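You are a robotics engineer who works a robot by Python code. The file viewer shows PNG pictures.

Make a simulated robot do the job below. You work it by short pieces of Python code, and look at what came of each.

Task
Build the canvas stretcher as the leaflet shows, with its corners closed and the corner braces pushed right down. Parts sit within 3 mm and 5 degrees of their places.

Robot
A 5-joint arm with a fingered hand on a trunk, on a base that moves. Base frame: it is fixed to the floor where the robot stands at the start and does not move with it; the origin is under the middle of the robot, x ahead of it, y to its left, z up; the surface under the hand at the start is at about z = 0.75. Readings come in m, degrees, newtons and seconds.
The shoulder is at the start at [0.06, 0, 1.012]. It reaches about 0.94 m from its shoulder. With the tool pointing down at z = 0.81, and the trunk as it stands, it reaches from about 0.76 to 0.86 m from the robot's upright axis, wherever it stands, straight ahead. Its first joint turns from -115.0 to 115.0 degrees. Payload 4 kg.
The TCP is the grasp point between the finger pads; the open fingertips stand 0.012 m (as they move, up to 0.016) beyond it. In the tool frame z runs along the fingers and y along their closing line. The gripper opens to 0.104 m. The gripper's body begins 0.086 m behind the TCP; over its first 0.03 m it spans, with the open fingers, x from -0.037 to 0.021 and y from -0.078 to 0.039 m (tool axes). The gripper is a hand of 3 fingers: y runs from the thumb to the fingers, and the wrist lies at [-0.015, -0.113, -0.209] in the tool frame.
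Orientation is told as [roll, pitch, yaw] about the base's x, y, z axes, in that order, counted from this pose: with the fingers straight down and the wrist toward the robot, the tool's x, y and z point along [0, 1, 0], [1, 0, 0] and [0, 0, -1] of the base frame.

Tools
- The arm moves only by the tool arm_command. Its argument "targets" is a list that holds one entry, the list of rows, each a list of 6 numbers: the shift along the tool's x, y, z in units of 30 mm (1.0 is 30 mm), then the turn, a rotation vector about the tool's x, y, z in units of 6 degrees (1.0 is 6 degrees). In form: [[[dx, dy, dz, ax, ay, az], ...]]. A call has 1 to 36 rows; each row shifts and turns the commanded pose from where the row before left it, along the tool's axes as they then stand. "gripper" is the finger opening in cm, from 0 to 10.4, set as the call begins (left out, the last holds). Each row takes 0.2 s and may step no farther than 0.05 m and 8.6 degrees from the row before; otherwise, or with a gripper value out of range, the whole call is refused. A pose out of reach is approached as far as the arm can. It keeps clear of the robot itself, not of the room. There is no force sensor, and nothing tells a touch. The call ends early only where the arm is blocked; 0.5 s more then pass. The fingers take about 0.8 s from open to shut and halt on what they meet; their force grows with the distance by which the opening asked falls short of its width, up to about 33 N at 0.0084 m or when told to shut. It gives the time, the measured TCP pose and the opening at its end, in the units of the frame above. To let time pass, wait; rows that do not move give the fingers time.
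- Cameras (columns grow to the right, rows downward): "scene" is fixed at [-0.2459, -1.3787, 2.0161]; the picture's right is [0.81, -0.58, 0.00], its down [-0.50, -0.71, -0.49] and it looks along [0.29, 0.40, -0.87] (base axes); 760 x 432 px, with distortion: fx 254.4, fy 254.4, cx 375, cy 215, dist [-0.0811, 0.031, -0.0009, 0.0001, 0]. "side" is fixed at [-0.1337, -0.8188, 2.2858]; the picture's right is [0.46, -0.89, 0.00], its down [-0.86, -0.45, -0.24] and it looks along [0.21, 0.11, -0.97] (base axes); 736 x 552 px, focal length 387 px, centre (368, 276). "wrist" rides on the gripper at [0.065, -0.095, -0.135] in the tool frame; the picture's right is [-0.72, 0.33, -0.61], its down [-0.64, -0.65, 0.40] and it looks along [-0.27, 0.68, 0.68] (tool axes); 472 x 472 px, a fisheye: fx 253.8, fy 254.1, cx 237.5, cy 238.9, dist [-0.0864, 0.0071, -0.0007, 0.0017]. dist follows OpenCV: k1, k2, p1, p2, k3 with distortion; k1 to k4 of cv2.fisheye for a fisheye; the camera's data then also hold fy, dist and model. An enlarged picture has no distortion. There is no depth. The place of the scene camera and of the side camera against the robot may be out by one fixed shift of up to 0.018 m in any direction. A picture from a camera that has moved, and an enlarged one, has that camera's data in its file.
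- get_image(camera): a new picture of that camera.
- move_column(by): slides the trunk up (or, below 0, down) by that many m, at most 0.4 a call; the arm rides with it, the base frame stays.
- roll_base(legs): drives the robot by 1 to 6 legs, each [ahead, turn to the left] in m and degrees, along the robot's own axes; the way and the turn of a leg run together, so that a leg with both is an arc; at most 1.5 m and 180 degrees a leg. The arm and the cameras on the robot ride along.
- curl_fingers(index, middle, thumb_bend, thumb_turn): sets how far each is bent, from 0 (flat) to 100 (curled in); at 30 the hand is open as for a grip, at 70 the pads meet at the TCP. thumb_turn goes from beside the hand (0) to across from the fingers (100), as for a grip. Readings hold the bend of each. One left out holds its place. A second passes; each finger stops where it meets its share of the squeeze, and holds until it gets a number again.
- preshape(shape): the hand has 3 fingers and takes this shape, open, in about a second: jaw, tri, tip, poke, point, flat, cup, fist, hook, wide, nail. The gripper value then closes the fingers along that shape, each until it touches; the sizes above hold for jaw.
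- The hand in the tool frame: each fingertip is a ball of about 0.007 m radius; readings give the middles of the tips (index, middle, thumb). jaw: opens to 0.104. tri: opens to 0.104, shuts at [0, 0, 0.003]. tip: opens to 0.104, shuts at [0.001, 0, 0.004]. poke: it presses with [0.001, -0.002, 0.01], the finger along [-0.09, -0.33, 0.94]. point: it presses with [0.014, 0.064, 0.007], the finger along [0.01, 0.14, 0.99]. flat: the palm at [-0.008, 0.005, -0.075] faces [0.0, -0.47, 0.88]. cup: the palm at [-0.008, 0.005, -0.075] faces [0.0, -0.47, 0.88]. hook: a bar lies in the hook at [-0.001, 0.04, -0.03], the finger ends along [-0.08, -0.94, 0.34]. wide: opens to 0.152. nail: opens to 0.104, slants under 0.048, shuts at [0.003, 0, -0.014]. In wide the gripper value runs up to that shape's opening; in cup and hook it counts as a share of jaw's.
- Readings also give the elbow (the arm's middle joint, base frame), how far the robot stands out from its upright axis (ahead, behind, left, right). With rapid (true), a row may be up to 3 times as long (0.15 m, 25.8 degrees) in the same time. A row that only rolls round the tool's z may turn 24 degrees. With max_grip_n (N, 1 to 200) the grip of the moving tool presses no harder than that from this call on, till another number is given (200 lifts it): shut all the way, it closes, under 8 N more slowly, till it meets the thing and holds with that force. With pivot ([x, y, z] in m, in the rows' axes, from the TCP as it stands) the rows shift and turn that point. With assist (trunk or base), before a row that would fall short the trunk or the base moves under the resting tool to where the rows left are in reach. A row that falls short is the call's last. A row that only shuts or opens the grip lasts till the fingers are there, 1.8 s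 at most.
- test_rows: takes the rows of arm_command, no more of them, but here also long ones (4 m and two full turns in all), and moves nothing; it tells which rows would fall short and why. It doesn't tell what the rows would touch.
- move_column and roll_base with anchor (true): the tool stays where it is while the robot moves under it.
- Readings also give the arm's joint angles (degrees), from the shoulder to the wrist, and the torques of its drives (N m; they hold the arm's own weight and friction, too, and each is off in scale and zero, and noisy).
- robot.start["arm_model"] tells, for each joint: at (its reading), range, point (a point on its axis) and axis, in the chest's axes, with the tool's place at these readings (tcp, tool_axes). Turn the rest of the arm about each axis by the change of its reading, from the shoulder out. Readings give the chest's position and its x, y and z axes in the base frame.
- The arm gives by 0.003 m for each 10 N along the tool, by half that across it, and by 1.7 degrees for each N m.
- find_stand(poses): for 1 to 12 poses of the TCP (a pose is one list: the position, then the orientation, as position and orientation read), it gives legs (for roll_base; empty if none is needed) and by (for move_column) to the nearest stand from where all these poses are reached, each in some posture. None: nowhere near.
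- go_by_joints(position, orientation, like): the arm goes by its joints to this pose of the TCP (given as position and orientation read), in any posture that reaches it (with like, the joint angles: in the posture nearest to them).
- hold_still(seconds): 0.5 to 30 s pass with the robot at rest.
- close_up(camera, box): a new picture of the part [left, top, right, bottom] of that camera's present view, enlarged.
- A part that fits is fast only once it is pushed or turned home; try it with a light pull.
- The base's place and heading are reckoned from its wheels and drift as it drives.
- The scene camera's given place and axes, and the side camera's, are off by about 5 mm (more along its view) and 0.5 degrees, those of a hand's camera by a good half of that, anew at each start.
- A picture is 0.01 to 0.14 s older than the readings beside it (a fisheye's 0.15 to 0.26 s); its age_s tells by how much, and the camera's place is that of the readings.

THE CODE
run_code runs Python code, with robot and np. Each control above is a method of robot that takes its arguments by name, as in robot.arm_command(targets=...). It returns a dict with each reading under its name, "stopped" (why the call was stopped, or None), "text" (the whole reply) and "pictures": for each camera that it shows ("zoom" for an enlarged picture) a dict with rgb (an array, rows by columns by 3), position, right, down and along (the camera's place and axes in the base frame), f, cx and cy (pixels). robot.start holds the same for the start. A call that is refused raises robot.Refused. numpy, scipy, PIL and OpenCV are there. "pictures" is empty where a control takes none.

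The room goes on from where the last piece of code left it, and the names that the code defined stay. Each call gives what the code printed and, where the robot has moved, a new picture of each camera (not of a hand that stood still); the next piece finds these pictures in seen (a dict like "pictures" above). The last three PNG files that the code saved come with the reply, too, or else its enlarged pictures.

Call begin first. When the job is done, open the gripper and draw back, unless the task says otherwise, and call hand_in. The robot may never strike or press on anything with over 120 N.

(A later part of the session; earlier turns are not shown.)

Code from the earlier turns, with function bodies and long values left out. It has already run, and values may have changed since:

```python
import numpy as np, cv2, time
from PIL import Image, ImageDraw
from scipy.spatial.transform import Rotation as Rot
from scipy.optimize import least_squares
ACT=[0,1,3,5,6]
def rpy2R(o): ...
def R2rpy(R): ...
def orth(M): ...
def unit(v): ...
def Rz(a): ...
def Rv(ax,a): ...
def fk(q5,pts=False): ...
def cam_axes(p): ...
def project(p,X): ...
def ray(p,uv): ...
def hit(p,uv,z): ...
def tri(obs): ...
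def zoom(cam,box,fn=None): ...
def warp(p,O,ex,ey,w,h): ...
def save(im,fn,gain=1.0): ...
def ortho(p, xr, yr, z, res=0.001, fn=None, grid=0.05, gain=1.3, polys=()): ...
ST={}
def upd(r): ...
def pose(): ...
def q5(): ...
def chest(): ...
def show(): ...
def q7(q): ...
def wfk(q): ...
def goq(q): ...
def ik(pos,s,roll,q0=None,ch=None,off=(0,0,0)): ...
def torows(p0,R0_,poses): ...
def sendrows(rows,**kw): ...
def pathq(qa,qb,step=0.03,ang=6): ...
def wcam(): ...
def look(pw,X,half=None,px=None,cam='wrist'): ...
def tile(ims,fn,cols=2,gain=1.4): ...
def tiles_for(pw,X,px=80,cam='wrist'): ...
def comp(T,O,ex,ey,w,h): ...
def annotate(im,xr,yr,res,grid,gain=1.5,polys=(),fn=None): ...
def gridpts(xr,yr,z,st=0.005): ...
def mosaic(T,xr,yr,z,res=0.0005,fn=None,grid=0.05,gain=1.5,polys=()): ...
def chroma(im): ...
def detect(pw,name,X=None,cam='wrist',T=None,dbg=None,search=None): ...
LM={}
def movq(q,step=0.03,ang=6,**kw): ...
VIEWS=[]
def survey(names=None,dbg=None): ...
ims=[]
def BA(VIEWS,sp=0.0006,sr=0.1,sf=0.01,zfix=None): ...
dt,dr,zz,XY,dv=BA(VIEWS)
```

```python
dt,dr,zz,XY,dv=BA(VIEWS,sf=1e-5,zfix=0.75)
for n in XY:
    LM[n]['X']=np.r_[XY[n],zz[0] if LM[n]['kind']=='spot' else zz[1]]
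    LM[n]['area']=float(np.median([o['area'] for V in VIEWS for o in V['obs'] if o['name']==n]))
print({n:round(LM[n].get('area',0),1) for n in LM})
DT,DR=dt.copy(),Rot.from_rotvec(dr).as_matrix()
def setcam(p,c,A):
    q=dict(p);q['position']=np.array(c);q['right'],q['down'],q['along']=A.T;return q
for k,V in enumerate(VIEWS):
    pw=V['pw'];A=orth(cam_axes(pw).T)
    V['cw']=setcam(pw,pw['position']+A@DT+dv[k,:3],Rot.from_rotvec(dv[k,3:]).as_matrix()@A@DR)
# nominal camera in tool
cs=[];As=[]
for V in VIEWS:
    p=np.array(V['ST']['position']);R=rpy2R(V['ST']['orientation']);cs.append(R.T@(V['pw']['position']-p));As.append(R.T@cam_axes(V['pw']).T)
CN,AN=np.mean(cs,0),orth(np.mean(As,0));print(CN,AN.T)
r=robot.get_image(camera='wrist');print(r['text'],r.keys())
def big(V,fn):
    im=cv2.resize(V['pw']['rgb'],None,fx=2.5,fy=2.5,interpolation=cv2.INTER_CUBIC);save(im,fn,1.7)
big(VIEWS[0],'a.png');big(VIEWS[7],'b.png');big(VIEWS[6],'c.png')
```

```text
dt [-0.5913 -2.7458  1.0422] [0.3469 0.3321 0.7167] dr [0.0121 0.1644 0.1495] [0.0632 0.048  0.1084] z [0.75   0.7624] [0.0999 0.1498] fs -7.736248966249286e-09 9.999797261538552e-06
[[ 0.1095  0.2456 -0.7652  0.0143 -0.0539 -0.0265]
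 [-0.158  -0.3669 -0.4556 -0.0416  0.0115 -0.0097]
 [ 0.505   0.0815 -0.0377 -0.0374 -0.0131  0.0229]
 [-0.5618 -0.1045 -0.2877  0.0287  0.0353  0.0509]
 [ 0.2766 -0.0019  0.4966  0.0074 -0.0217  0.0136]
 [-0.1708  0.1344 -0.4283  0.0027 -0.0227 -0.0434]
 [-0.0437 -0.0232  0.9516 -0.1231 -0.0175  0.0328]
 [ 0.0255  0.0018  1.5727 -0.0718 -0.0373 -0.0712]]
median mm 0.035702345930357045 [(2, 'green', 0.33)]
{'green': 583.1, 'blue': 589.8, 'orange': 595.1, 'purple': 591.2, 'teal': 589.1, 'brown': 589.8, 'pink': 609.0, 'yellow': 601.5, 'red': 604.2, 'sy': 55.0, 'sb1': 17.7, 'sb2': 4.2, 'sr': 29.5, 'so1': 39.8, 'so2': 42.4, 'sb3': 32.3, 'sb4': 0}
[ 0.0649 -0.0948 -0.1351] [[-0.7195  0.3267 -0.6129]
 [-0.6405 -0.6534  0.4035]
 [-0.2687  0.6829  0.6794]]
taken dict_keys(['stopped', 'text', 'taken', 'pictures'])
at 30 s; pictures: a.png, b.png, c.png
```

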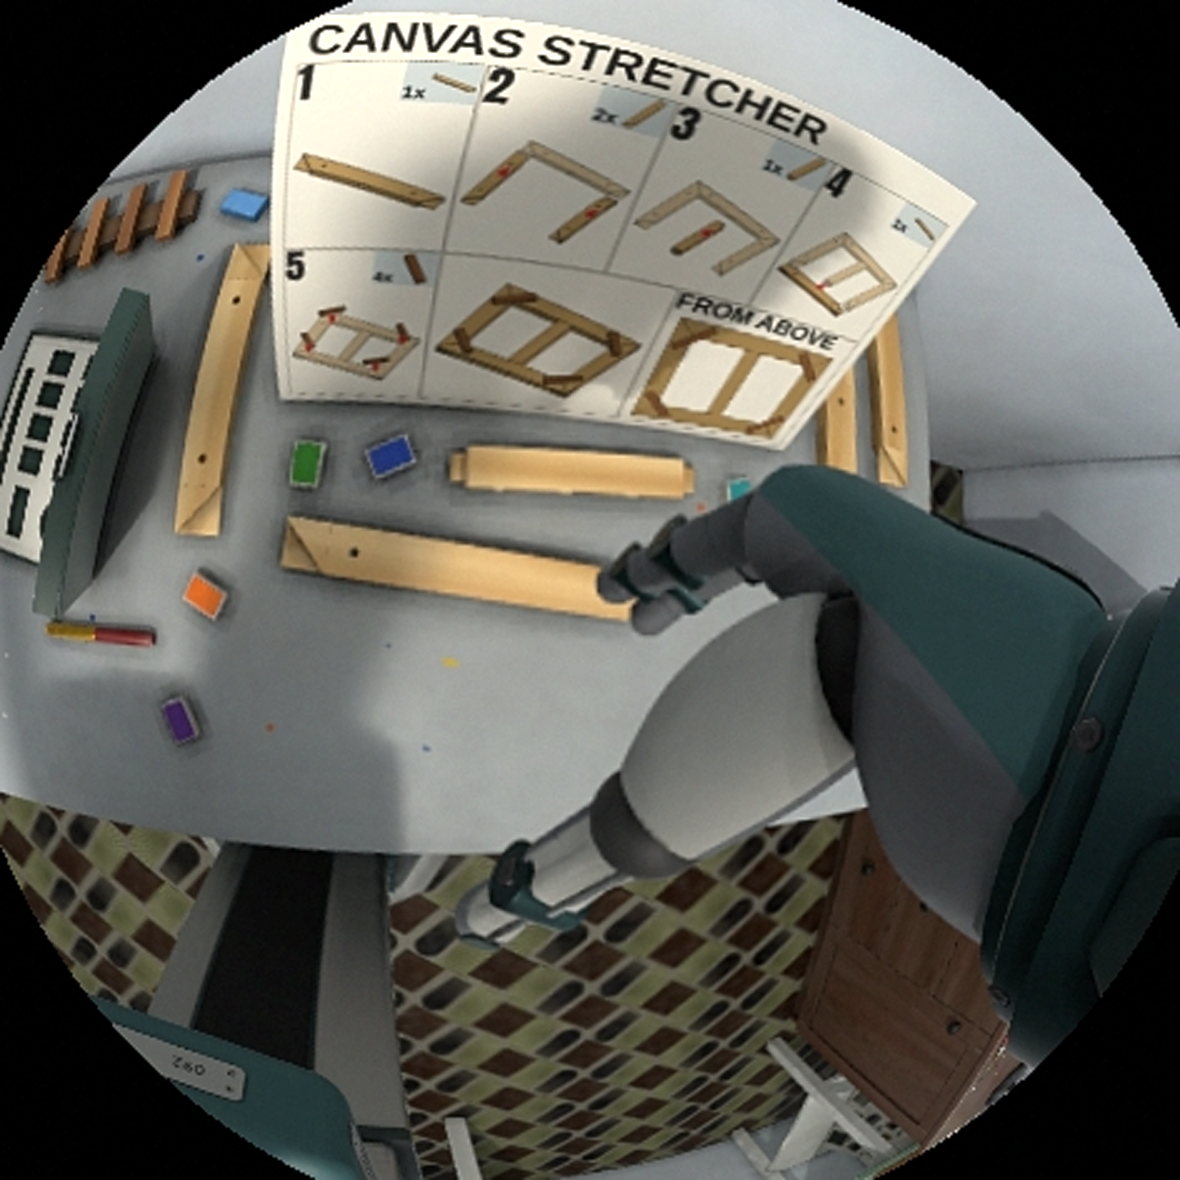

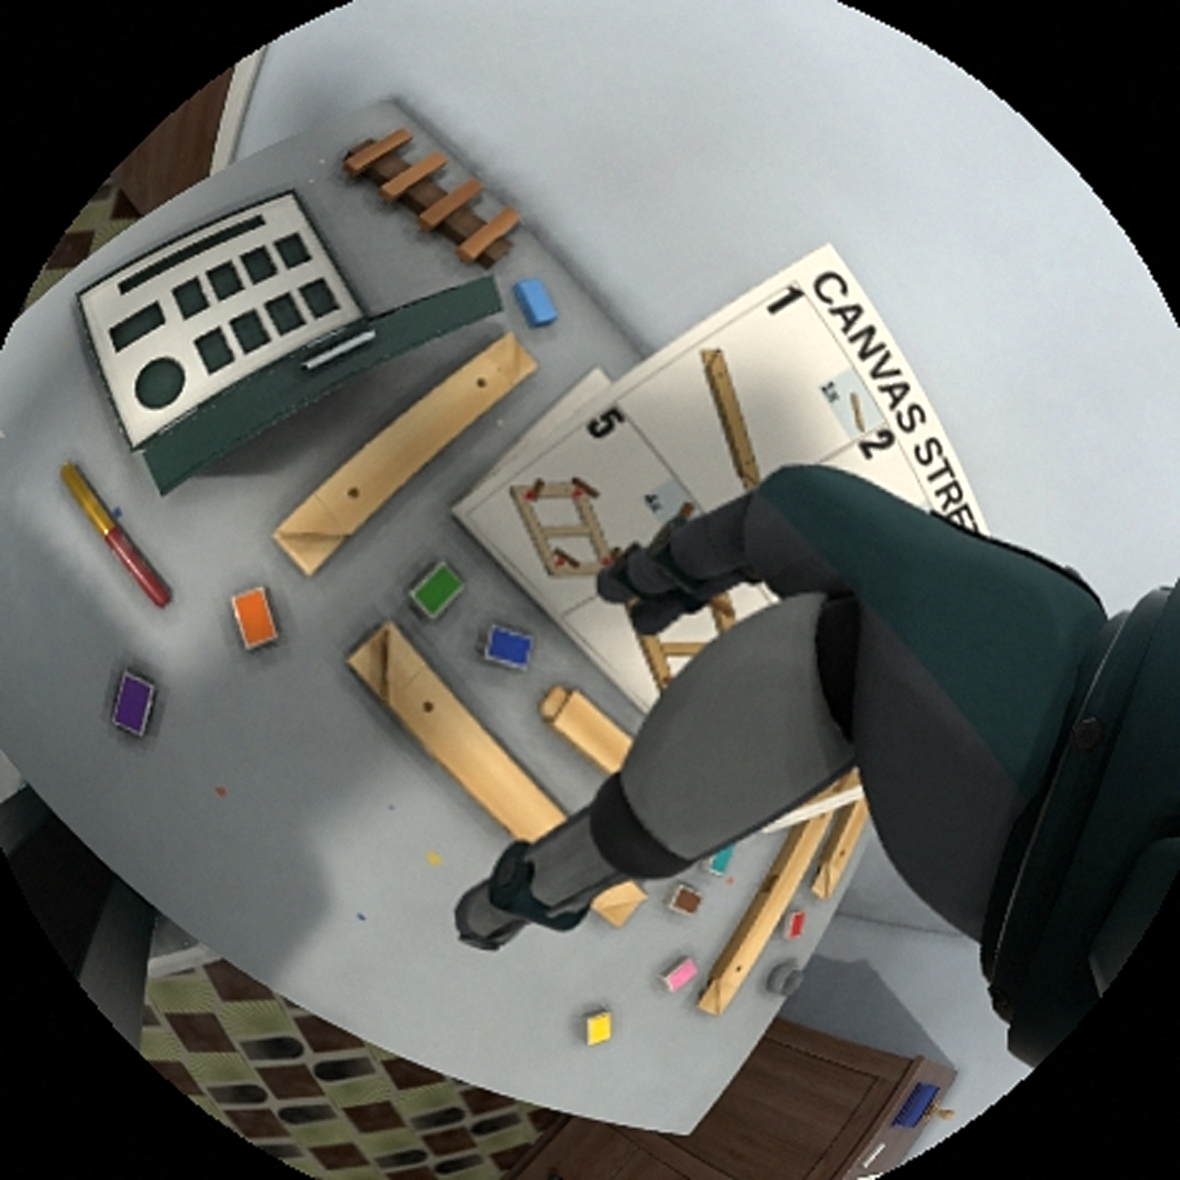

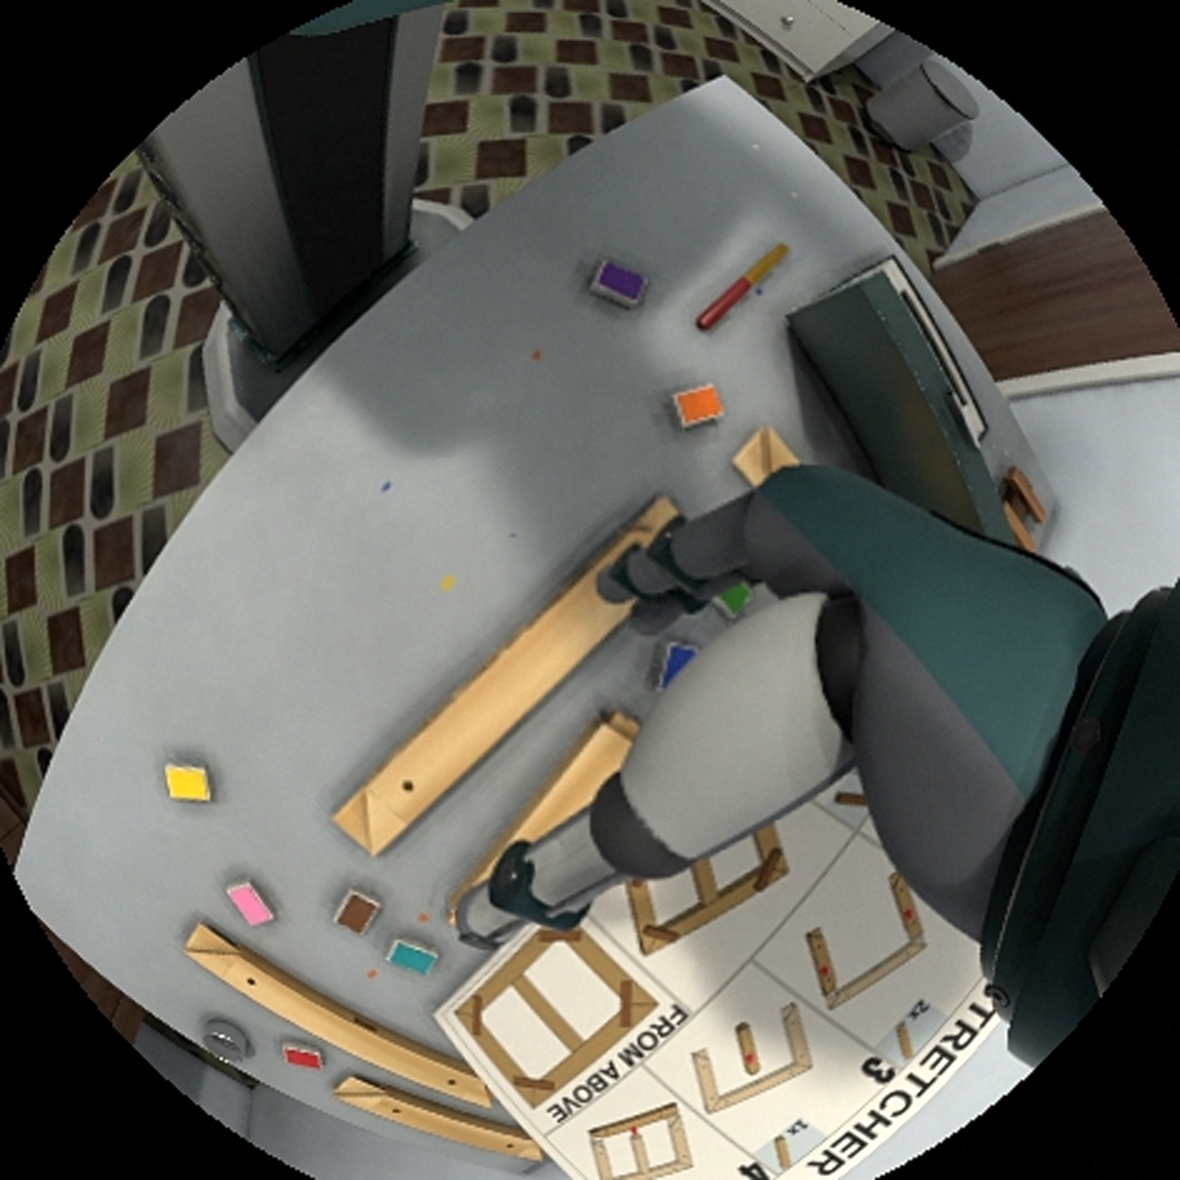

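```python
def b2(u,v): return ((u+.5)/2.5-.5,(v+.5)/2.5-.5)
c0,c7,c6=VIEWS[0]['cw'],VIEWS[7]['cw'],VIEWS[6]['cw']
for nm,ob in dict(lf_bl=[(c0,b2(280,401)),(c7,b2(451,512))],lf_br=[(c0,b2(783,451)),(c6,b2(435,1014))],
    lid_far_out=[(c0,b2(150,294)),(c7,b2(502,311))],lid_far_in=[(c0,b2(124,288)),(c7,b2(493,277))],lid_near_out=[(c0,b2(55,616)),(c7,b2(162,495))],lid_near_in=[(c0,b2(33,610)),(c7,b2(143,451))]).items():
    print(nm,tri(ob))
print('table corners',hit(c6,[b2(724,75),b2(15,880)],0.75),hit(c7,[b2(388,98),b2(690,1135)],0.75))
# fixed cameras
FIX={}
for cam in('side','scene'):
    pf=robot.get_image(camera=cam)['pictures'][cam]
    obs=[o for o in (detect(pf,n,cam=cam,search=0.014) for n in LM if LM[n]['kind']=='pan') if o]
    print(cam,[(o['name'],(1000*(o['X']-LM[o['name']]['X']))[:2].round(1).tolist()) for o in obs])
    FIX[cam]=(pf,obs)
```

```text
lf_bl (array([ 0.5137, -0.0373,  0.7554]), [9.387479144441669e-05, 9.387479144462428e-05])
lf_br (array([ 0.5261, -0.4566,  0.7554]), [0.0003050388857015046, 0.0003050388857015303])
lid_far_out (array([0.5506, 0.0379, 0.8901]), [0.0002945069935198304, 0.00029450699351962474])
lid_far_in (array([0.5524, 0.0554, 0.9007]), [0.0001491471765421817, 0.00014914717654222664])
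lid_near_out (array([0.3575, 0.0714, 0.8966]), [0.001267819954514542, 0.0012678199545144186])
lid_near_in (array([0.3607, 0.0915, 0.8988]), [2.4182868739594667e-06, 2.418286874001361e-06])
table corners [[ 0.1521  0.3195  0.75  ]
 [ 0.1832 -0.6583  0.75  ]] [[ 0.7509  0.3385  0.75  ]
 [ 0.1813 -0.6779  0.75  ]]
side [('green', [-5.4, -1.6]), ('blue', [-5.3, -1.2]), ('orange', [-4.8, -1.8]), ('purple', [-4.3, -1.7]), ('teal', [-4.7, 0.2]), ('brown', [-4.5, 0.2]), ('pink', [-4.1, 0.5]), ('yellow', [-3.9, 0.4]), ('red', [-4.5, 0.9])]
scene []
at 30 s; pictures: 234_zoom.png, 235_zoom.png, 236_zoom.png
```

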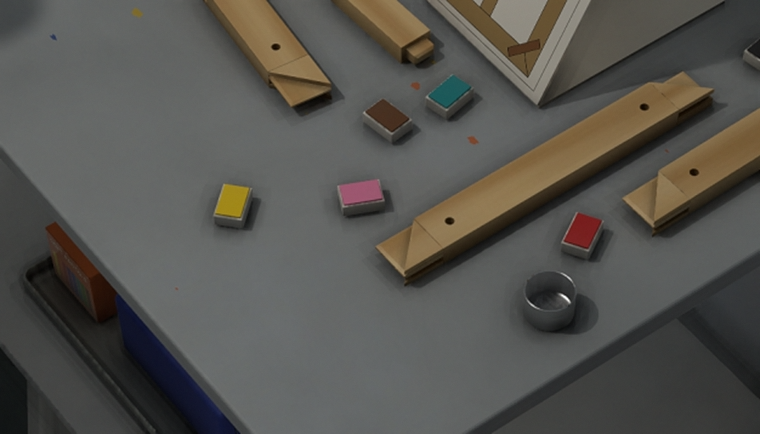

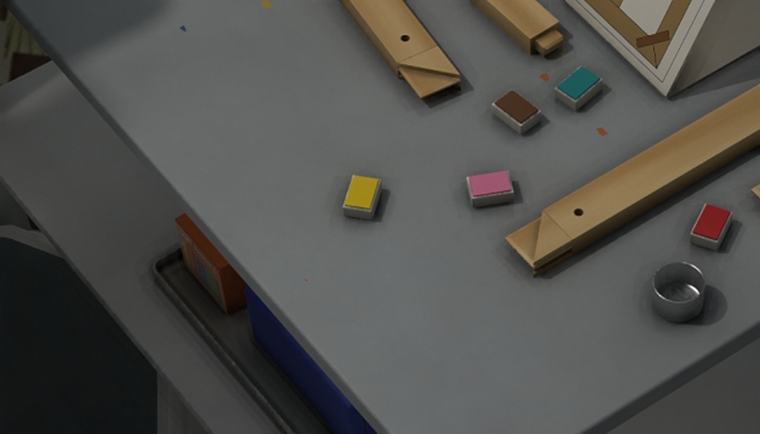

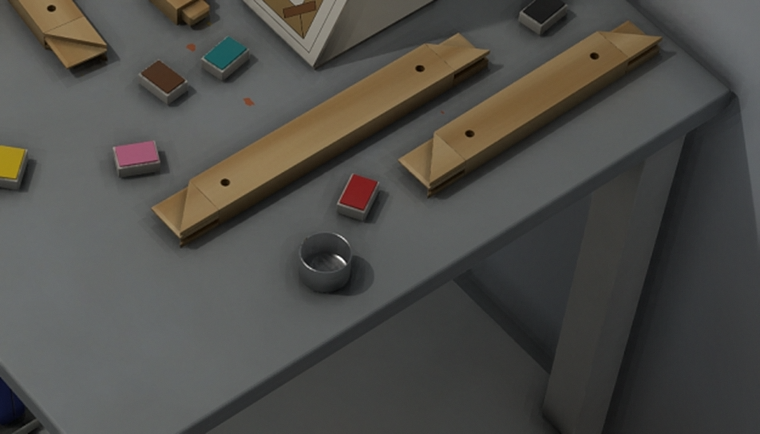

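```python
pf=FIX['scene'][0]
o=detect(pf,'yellow',cam='scene',search=0.04);print(o)
ar={n:LM[n].pop('area') for n in LM if LM[n]['kind']=='pan'}
pz=look(pf,[0.4,-0.2,0.76],px=130,cam='scene')
mosaic([pz],[0.13,0.8],[-0.7,0.36],0.7624,res=0.001,fn='a.png',polys=[[LM[n]['X']+d for d in([.005,0,0],[-.005,0,0],[0,0,0],[0,.005,0],[0,-.005,0])] for n in ar])
for n in ar: LM[n]['area']=ar[n]
del LM['sb4']['area']
```

```text
None
Traceback (most recent call last):
  File "code19", line 8, in <module>
    del LM['sb4']['area']
        ~~~~~~~~~^^^^^^^^
KeyError: 'area'
at 30 s; pictures: a.png
```

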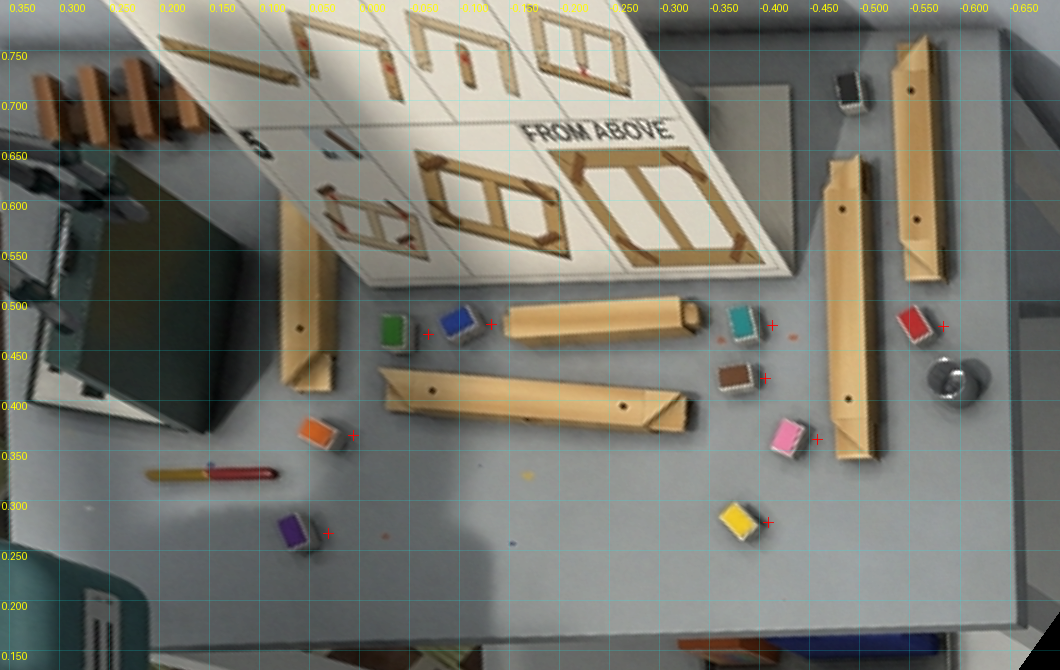

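```python
obs=[o for o in (detect(pf,n,X=LM[n]['X']+[0,0.032,0],cam='scene') for n in LM) if o]
FIX['scene']=(pf,obs)
pf=FIX['side'][0];FIX['side']=(pf,[o for o in (detect(pf,n,X=LM[n]['X']+[-0.005,0,0],cam='side') for n in LM) if o])
FC={}
for cam in FIX:
    pf,obs=FIX[cam];A=orth(cam_axes(pf).T)
    def f(x):
        c=pf['position']+x[:3];A2=Rot.from_rotvec(x[3:]).as_matrix()@A
        return np.r_[np.concatenate([(unit(A2.T@(LM[o['name']]['X']-c))-unit(o['d']))/0.0002 for o in obs]),x[:3]/0.012,x[3:]/np.radians(0.5)]
    s=least_squares(f,np.zeros(6),loss='soft_l1',x_scale=0.001);x=s.x
    FC[cam]=(pf['position']+x[:3],Rot.from_rotvec(x[3:]).as_matrix()@A)
    print(cam,len(obs),x[:3]*1000,np.degrees(x[3:]),np.abs(s.fun[:-6]).max())
def fixcam(cam): return setcam(robot.get_image(camera=cam)['pictures'][cam],*FC[cam])
def fzoom(cam,box): return setcam(zoom(cam,box),*FC[cam])
def flook(cam,X,px=60):
    return setcam(look(FCP[cam],X,px=px,cam=cam),*FC[cam])
FCP={c:fixcam(c) for c in FC}
a=fzoom('side',[330,200,600,400]);b=fzoom('scene',[330,170,520,300])
mosaic([a],[-0.4,0.85],[-1.6,-0.4],0.0,res=0.0015,fn='a.png',grid=0.1,gain=2)
mosaic([FCP['scene']],[-1.4,0.9],[-0.2,2.2],0.0,res=0.003,fn='b.png',grid=0.2,gain=2)
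p=fzoom('side',[200,70,440,250]);p2=fzoom('scene',[290,70,450,200])
print('leaflet top right',tri([(p,(554,173)),(p2,(505,131))]),tri([(p,(554,173)),(c0,b2(976,203))]))
print('leaflet top left',tri([(p,(253,45)),(c7,b2(828,243))]))
```

```text
side 17 [-2.1446 -9.0159 -0.1084] [ 0.2792 -0.2083  0.0315] 18.863345961248612
scene 16 [ -4.3413 -14.8975  -1.0818] [-0.3864 -0.1047 -0.157 ] 1.0048294669699753
leaflet top right (array([ 0.6729, -0.4561,  1.0195]), [0.0001297516203412946, 0.00012975162034135025]) (array([ 0.6769, -0.4544,  1.0136]), [4.700755352396084e-05, 4.700755352395053e-05])
leaflet top left (array([ 0.6665, -0.0333,  1.0135]), [0.0004387785966090307, 0.0004387785966091296])
at 30 s; pictures: a.png, b.png
```

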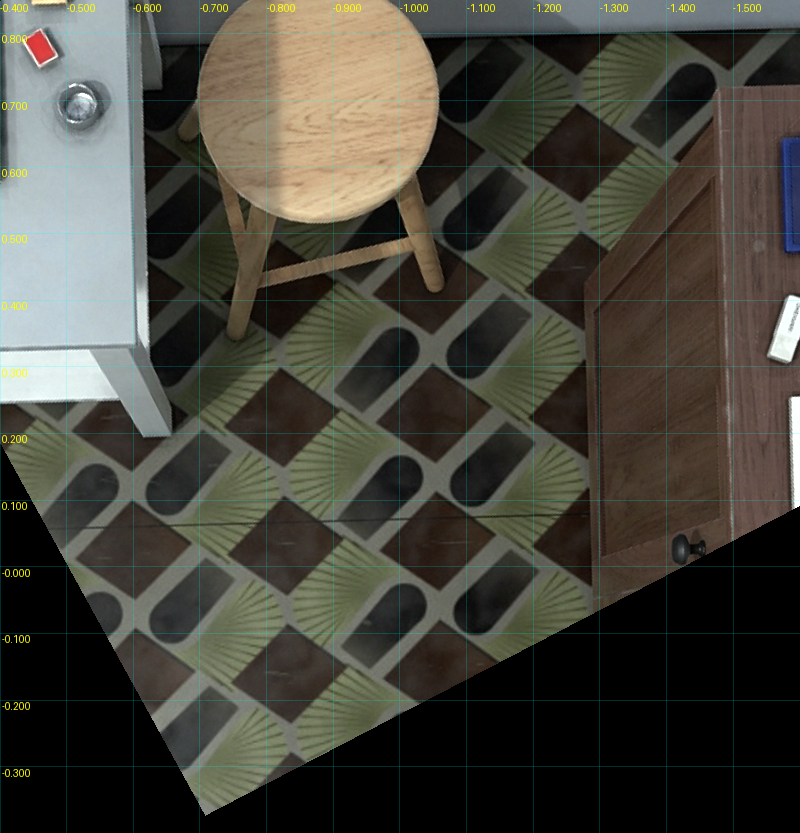

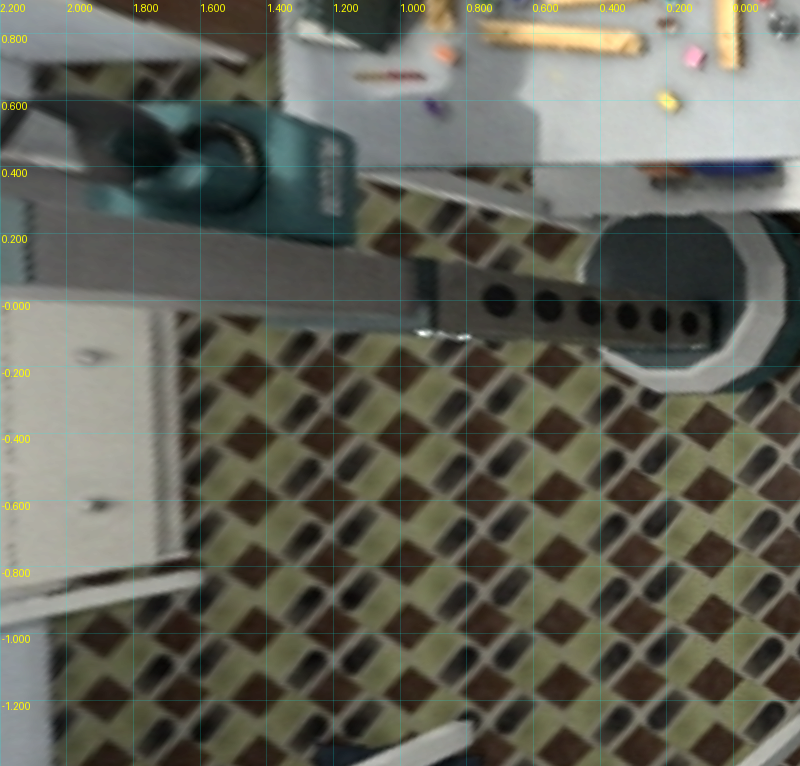

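```python
r=upd(robot.roll_base(legs=[[-0.25,0]]));print(r['text'])
a=fzoom('side',[130,220,330,400]);save(a['rgb'],'a.png',2)
b=fzoom('scene',[190,130,350,270]);save(b['rgb'],'b.png',2)
mosaic([a],[-0.65,0.15],[-0.4,0.5],0.0,res=0.0015,fn='c.png',grid=0.1,gain=2)
```

```text
clock: 31.7
position: [0.1338, -0.0782, 1.0024]
orientation: [-7.0, 18.2, 2.4]
gripper_width: 0.1038
shape: jaw
bend: [30.0, 30.0, 30.0, 97.0]
fingertips: [[0.0062, 0.0581, 0.0034], [-0.0108, 0.0592, 0.004], [0.0001, -0.0591, 0.003]]
joint angles: [14.4, 1.7, 0.0, 141.7, 0.0, 16.9, -20.0]
joint torques: [-1.02, -6.62, 0.89, -4.1, 0.19, -0.46, 0.12]
elbow: [-0.1404, -0.0088, 1.4997]
trunk travel left (down, up): [-0.673, 0.317]
robot x, y, heading: [-0.2481, -0.0016, 0.1]
stands out: [0.468, 0.286, 0.326, 0.326]
chest position: [-0.2489, 0.0009, 1.1609]
chest axes: [[1.0, 0.0023, 0.0006], [-0.0023, 1.0, -0.0001], [-0.0006, 0.0001, 1.0]]
at 32 s; pictures: scene, wrist, side, a.png, b.png, c.png
```

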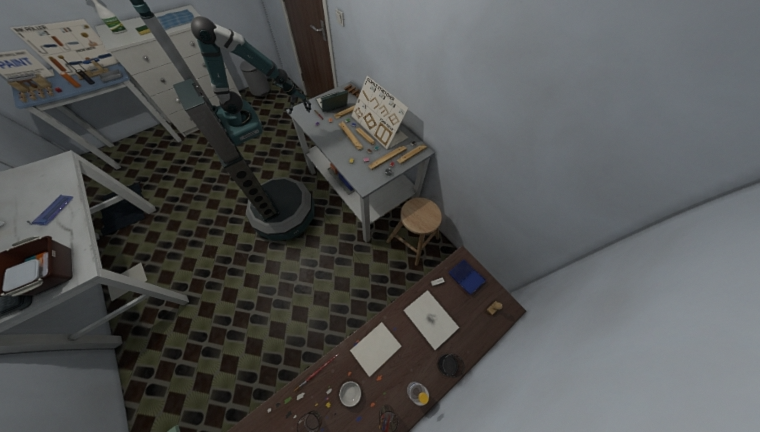

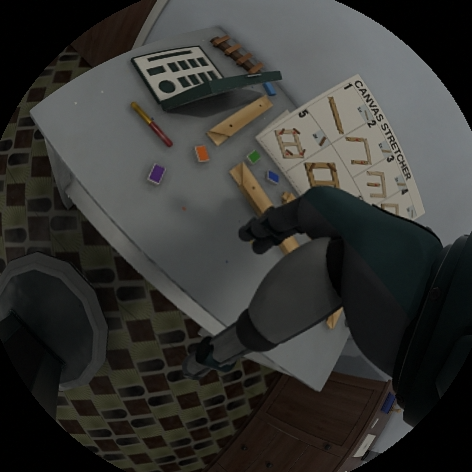

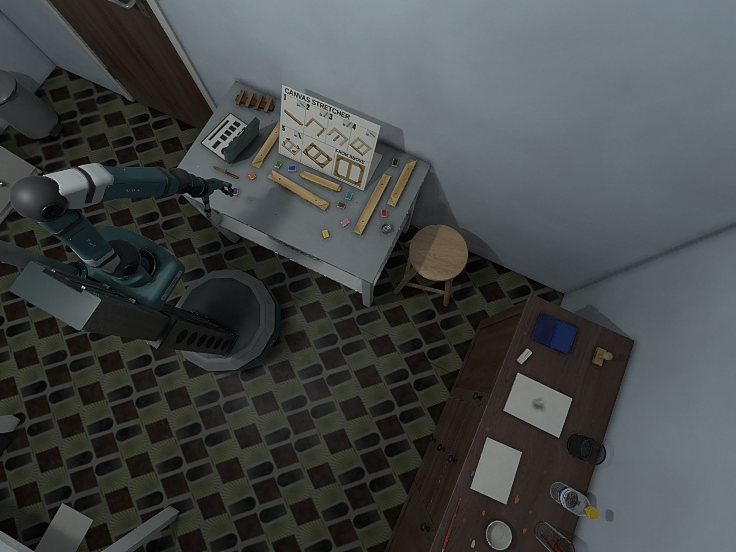

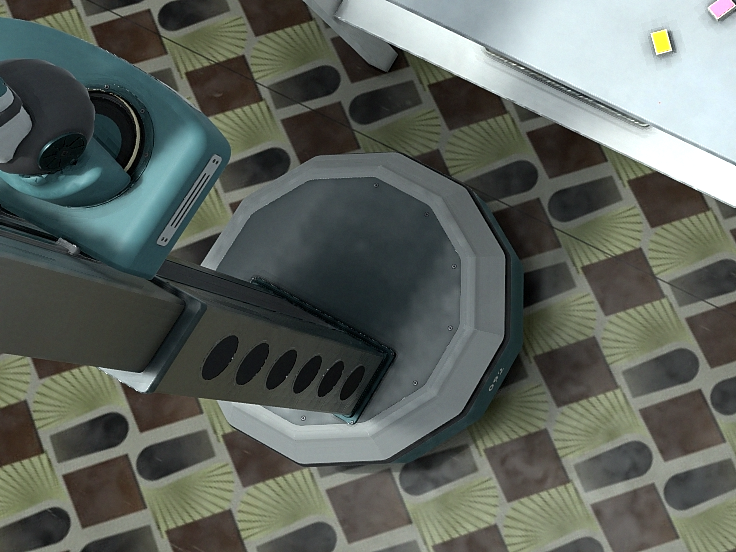

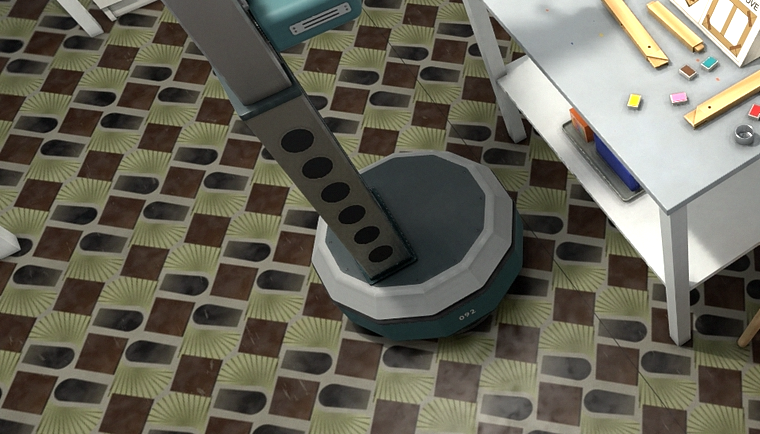

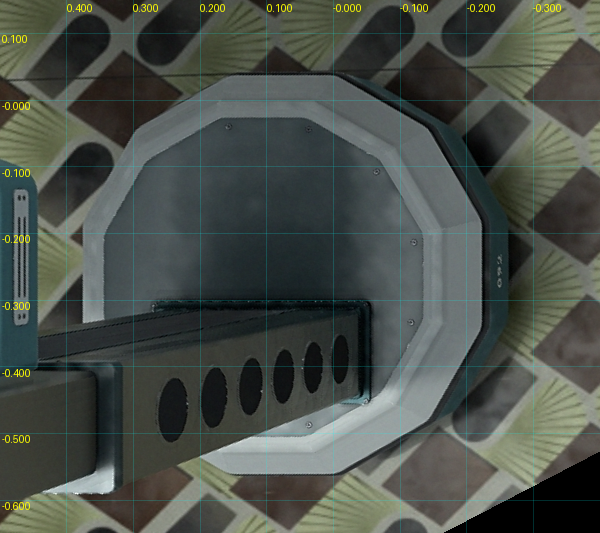

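```python
q,ok=ik([0.02,-0.68,1.45],90,90);print(q,ok)
P=pathq(q5(),q);print(np.array([p for p,R in P])[::4])
r=movq(q,gripper=5.5);show();print(ST['fingertips'],ST['bend'])
def handview(fn,cam='side',px=150):
    p,R=pose();z=flook(cam,p+R@[0,-0.05,-0.1],px=px)
    im=z['rgb'].copy()
    for t in ST['fingertips']:
        u,v=project(z,p+R@np.array(t))[0];cv2.circle(im,(int(u),int(v)),3,(255,0,0),-1)
    u,v=project(z,p+R@CN)[0];cv2.circle(im,(int(u),int(v)),3,(0,255,0),-1)
    save(im,fn,1.6);return z
z=handview('a.png')
```

```text
[ 75.901   14.7255  88.5417 -13.2672  90.    ] True
[[ 0.1335 -0.0789  1.0024]
 [ 0.1853 -0.1364  1.0321]
 [ 0.2241 -0.2078  1.0699]
 [ 0.246  -0.2897  1.1156]
 [ 0.2476 -0.3773  1.169 ]
 [ 0.2272 -0.465   1.2289]
 [ 0.1846 -0.5468  1.294 ]
 [ 0.1218 -0.6167  1.3625]
 [ 0.042  -0.6698  1.4325]]
t 38.9 pos [0.0238, -0.6812, 1.4503] ori [90.2, 0.1, -128.7] grip 0.0541 q [ 75.8  15.   88.2 -13.3  90.2] base [-0.248, -0.0016, 0.1] chest [-0.2476, 0.0007, 1.1604]
[[0.0059, 0.0341, 0.0036], [-0.0107, 0.0335, 0.0028], [-0.0003, -0.0356, 0.0033]] [49.0, 49.0, 49.0, 100.0]
at 39 s; pictures: scene, wrist, side, a.png
```

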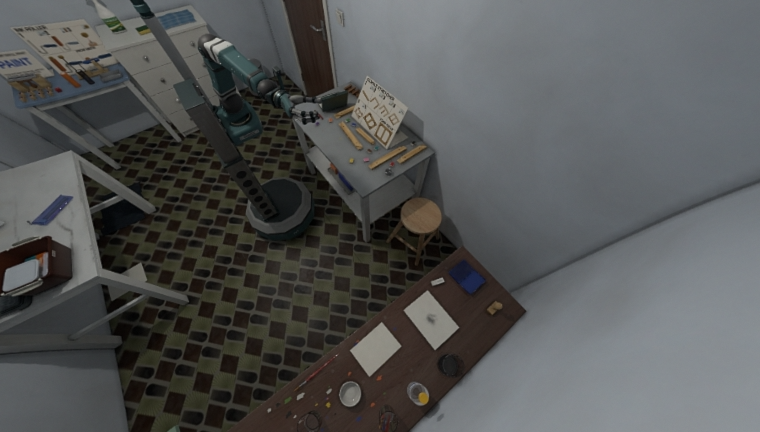

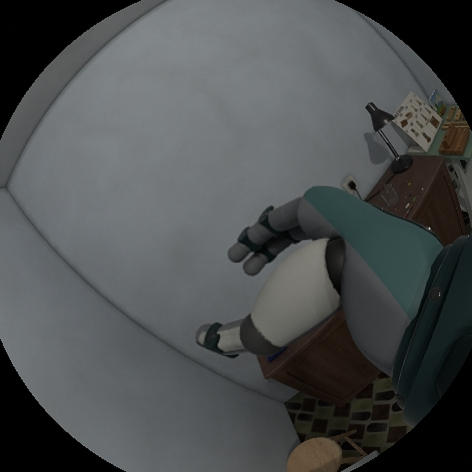

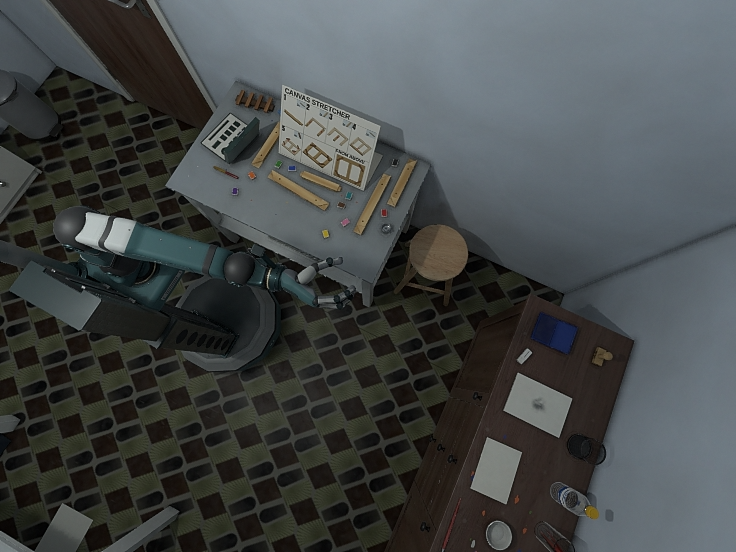

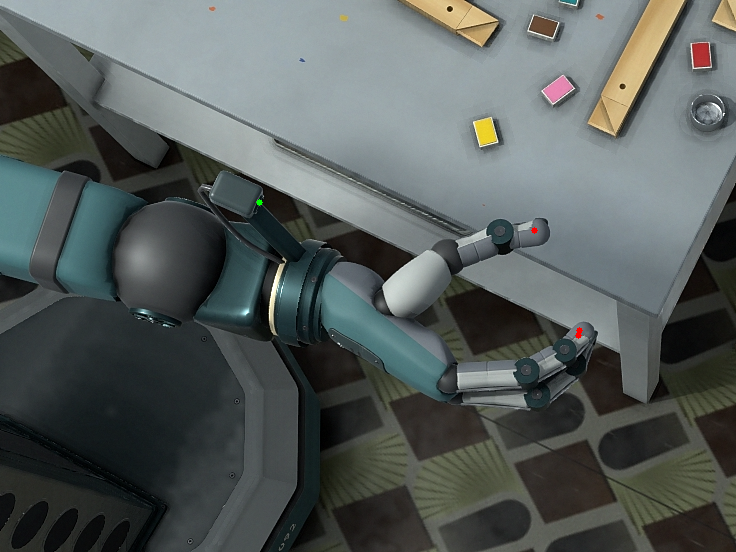

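```python
def toolplane(z,axu,axv,ur,vr,w0,res=0.0004,gain=1.6):
    p,R=pose();E=np.eye(3);ax3=3-axu-axv
    O=p+R@(E[axu]*ur[0]+E[axv]*vr[0]+E[ax3]*w0)
    w=int((ur[1]-ur[0])/res);h=int((vr[1]-vr[0])/res)
    im=warp(z,O,R@E[axu]*res,R@E[axv]*res,w,h)
    im=Image.fromarray(np.clip(im*float(gain),0,255).astype(np.uint8));d=ImageDraw.Draw(im,'RGBA')
    for u in np.arange(np.ceil(ur[0]/.02)*.02,ur[1],.02): a=(u-ur[0])/res;d.line([a,0,a,h],fill=(0,255,255,60));d.text((a,2),'%d'%round(u*1000),fill=(255,255,0))
    for v in np.arange(np.ceil(vr[0]/.02)*.02,vr[1],.02): a=(v-vr[0])/res;d.line([0,a,w,a],fill=(0,255,255,60));d.text((2,a),'%d'%round(v*1000),fill=(255,255,0))
    return im
toolplane(z,2,1,[-0.28,0.03],[-0.2,0.08],0).save('a.png')
q,ok=ik([0.0,-0.68,1.5],53,0);print(q,ok)
r=movq(q);show()
z=handview('c.png')
toolplane(z,2,0,[-0.28,0.03],[-0.1,0.12],0).save('b.png')
```

```text
[ 75.9441  19.6763  89.453  -56.1293   0.    ] True
t 42.8 pos [-0.0019, -0.6788, 1.5001] ori [-64.8, -89.9, -11.0] grip 0.0541 q [ 76.   19.4  89.8 -56.1  -0.1] base [-0.248, -0.0016, 0.1] chest [-0.2475, 0.0006, 1.1604]
at 43 s; pictures: scene, wrist, side, a.png, c.png, b.png
```

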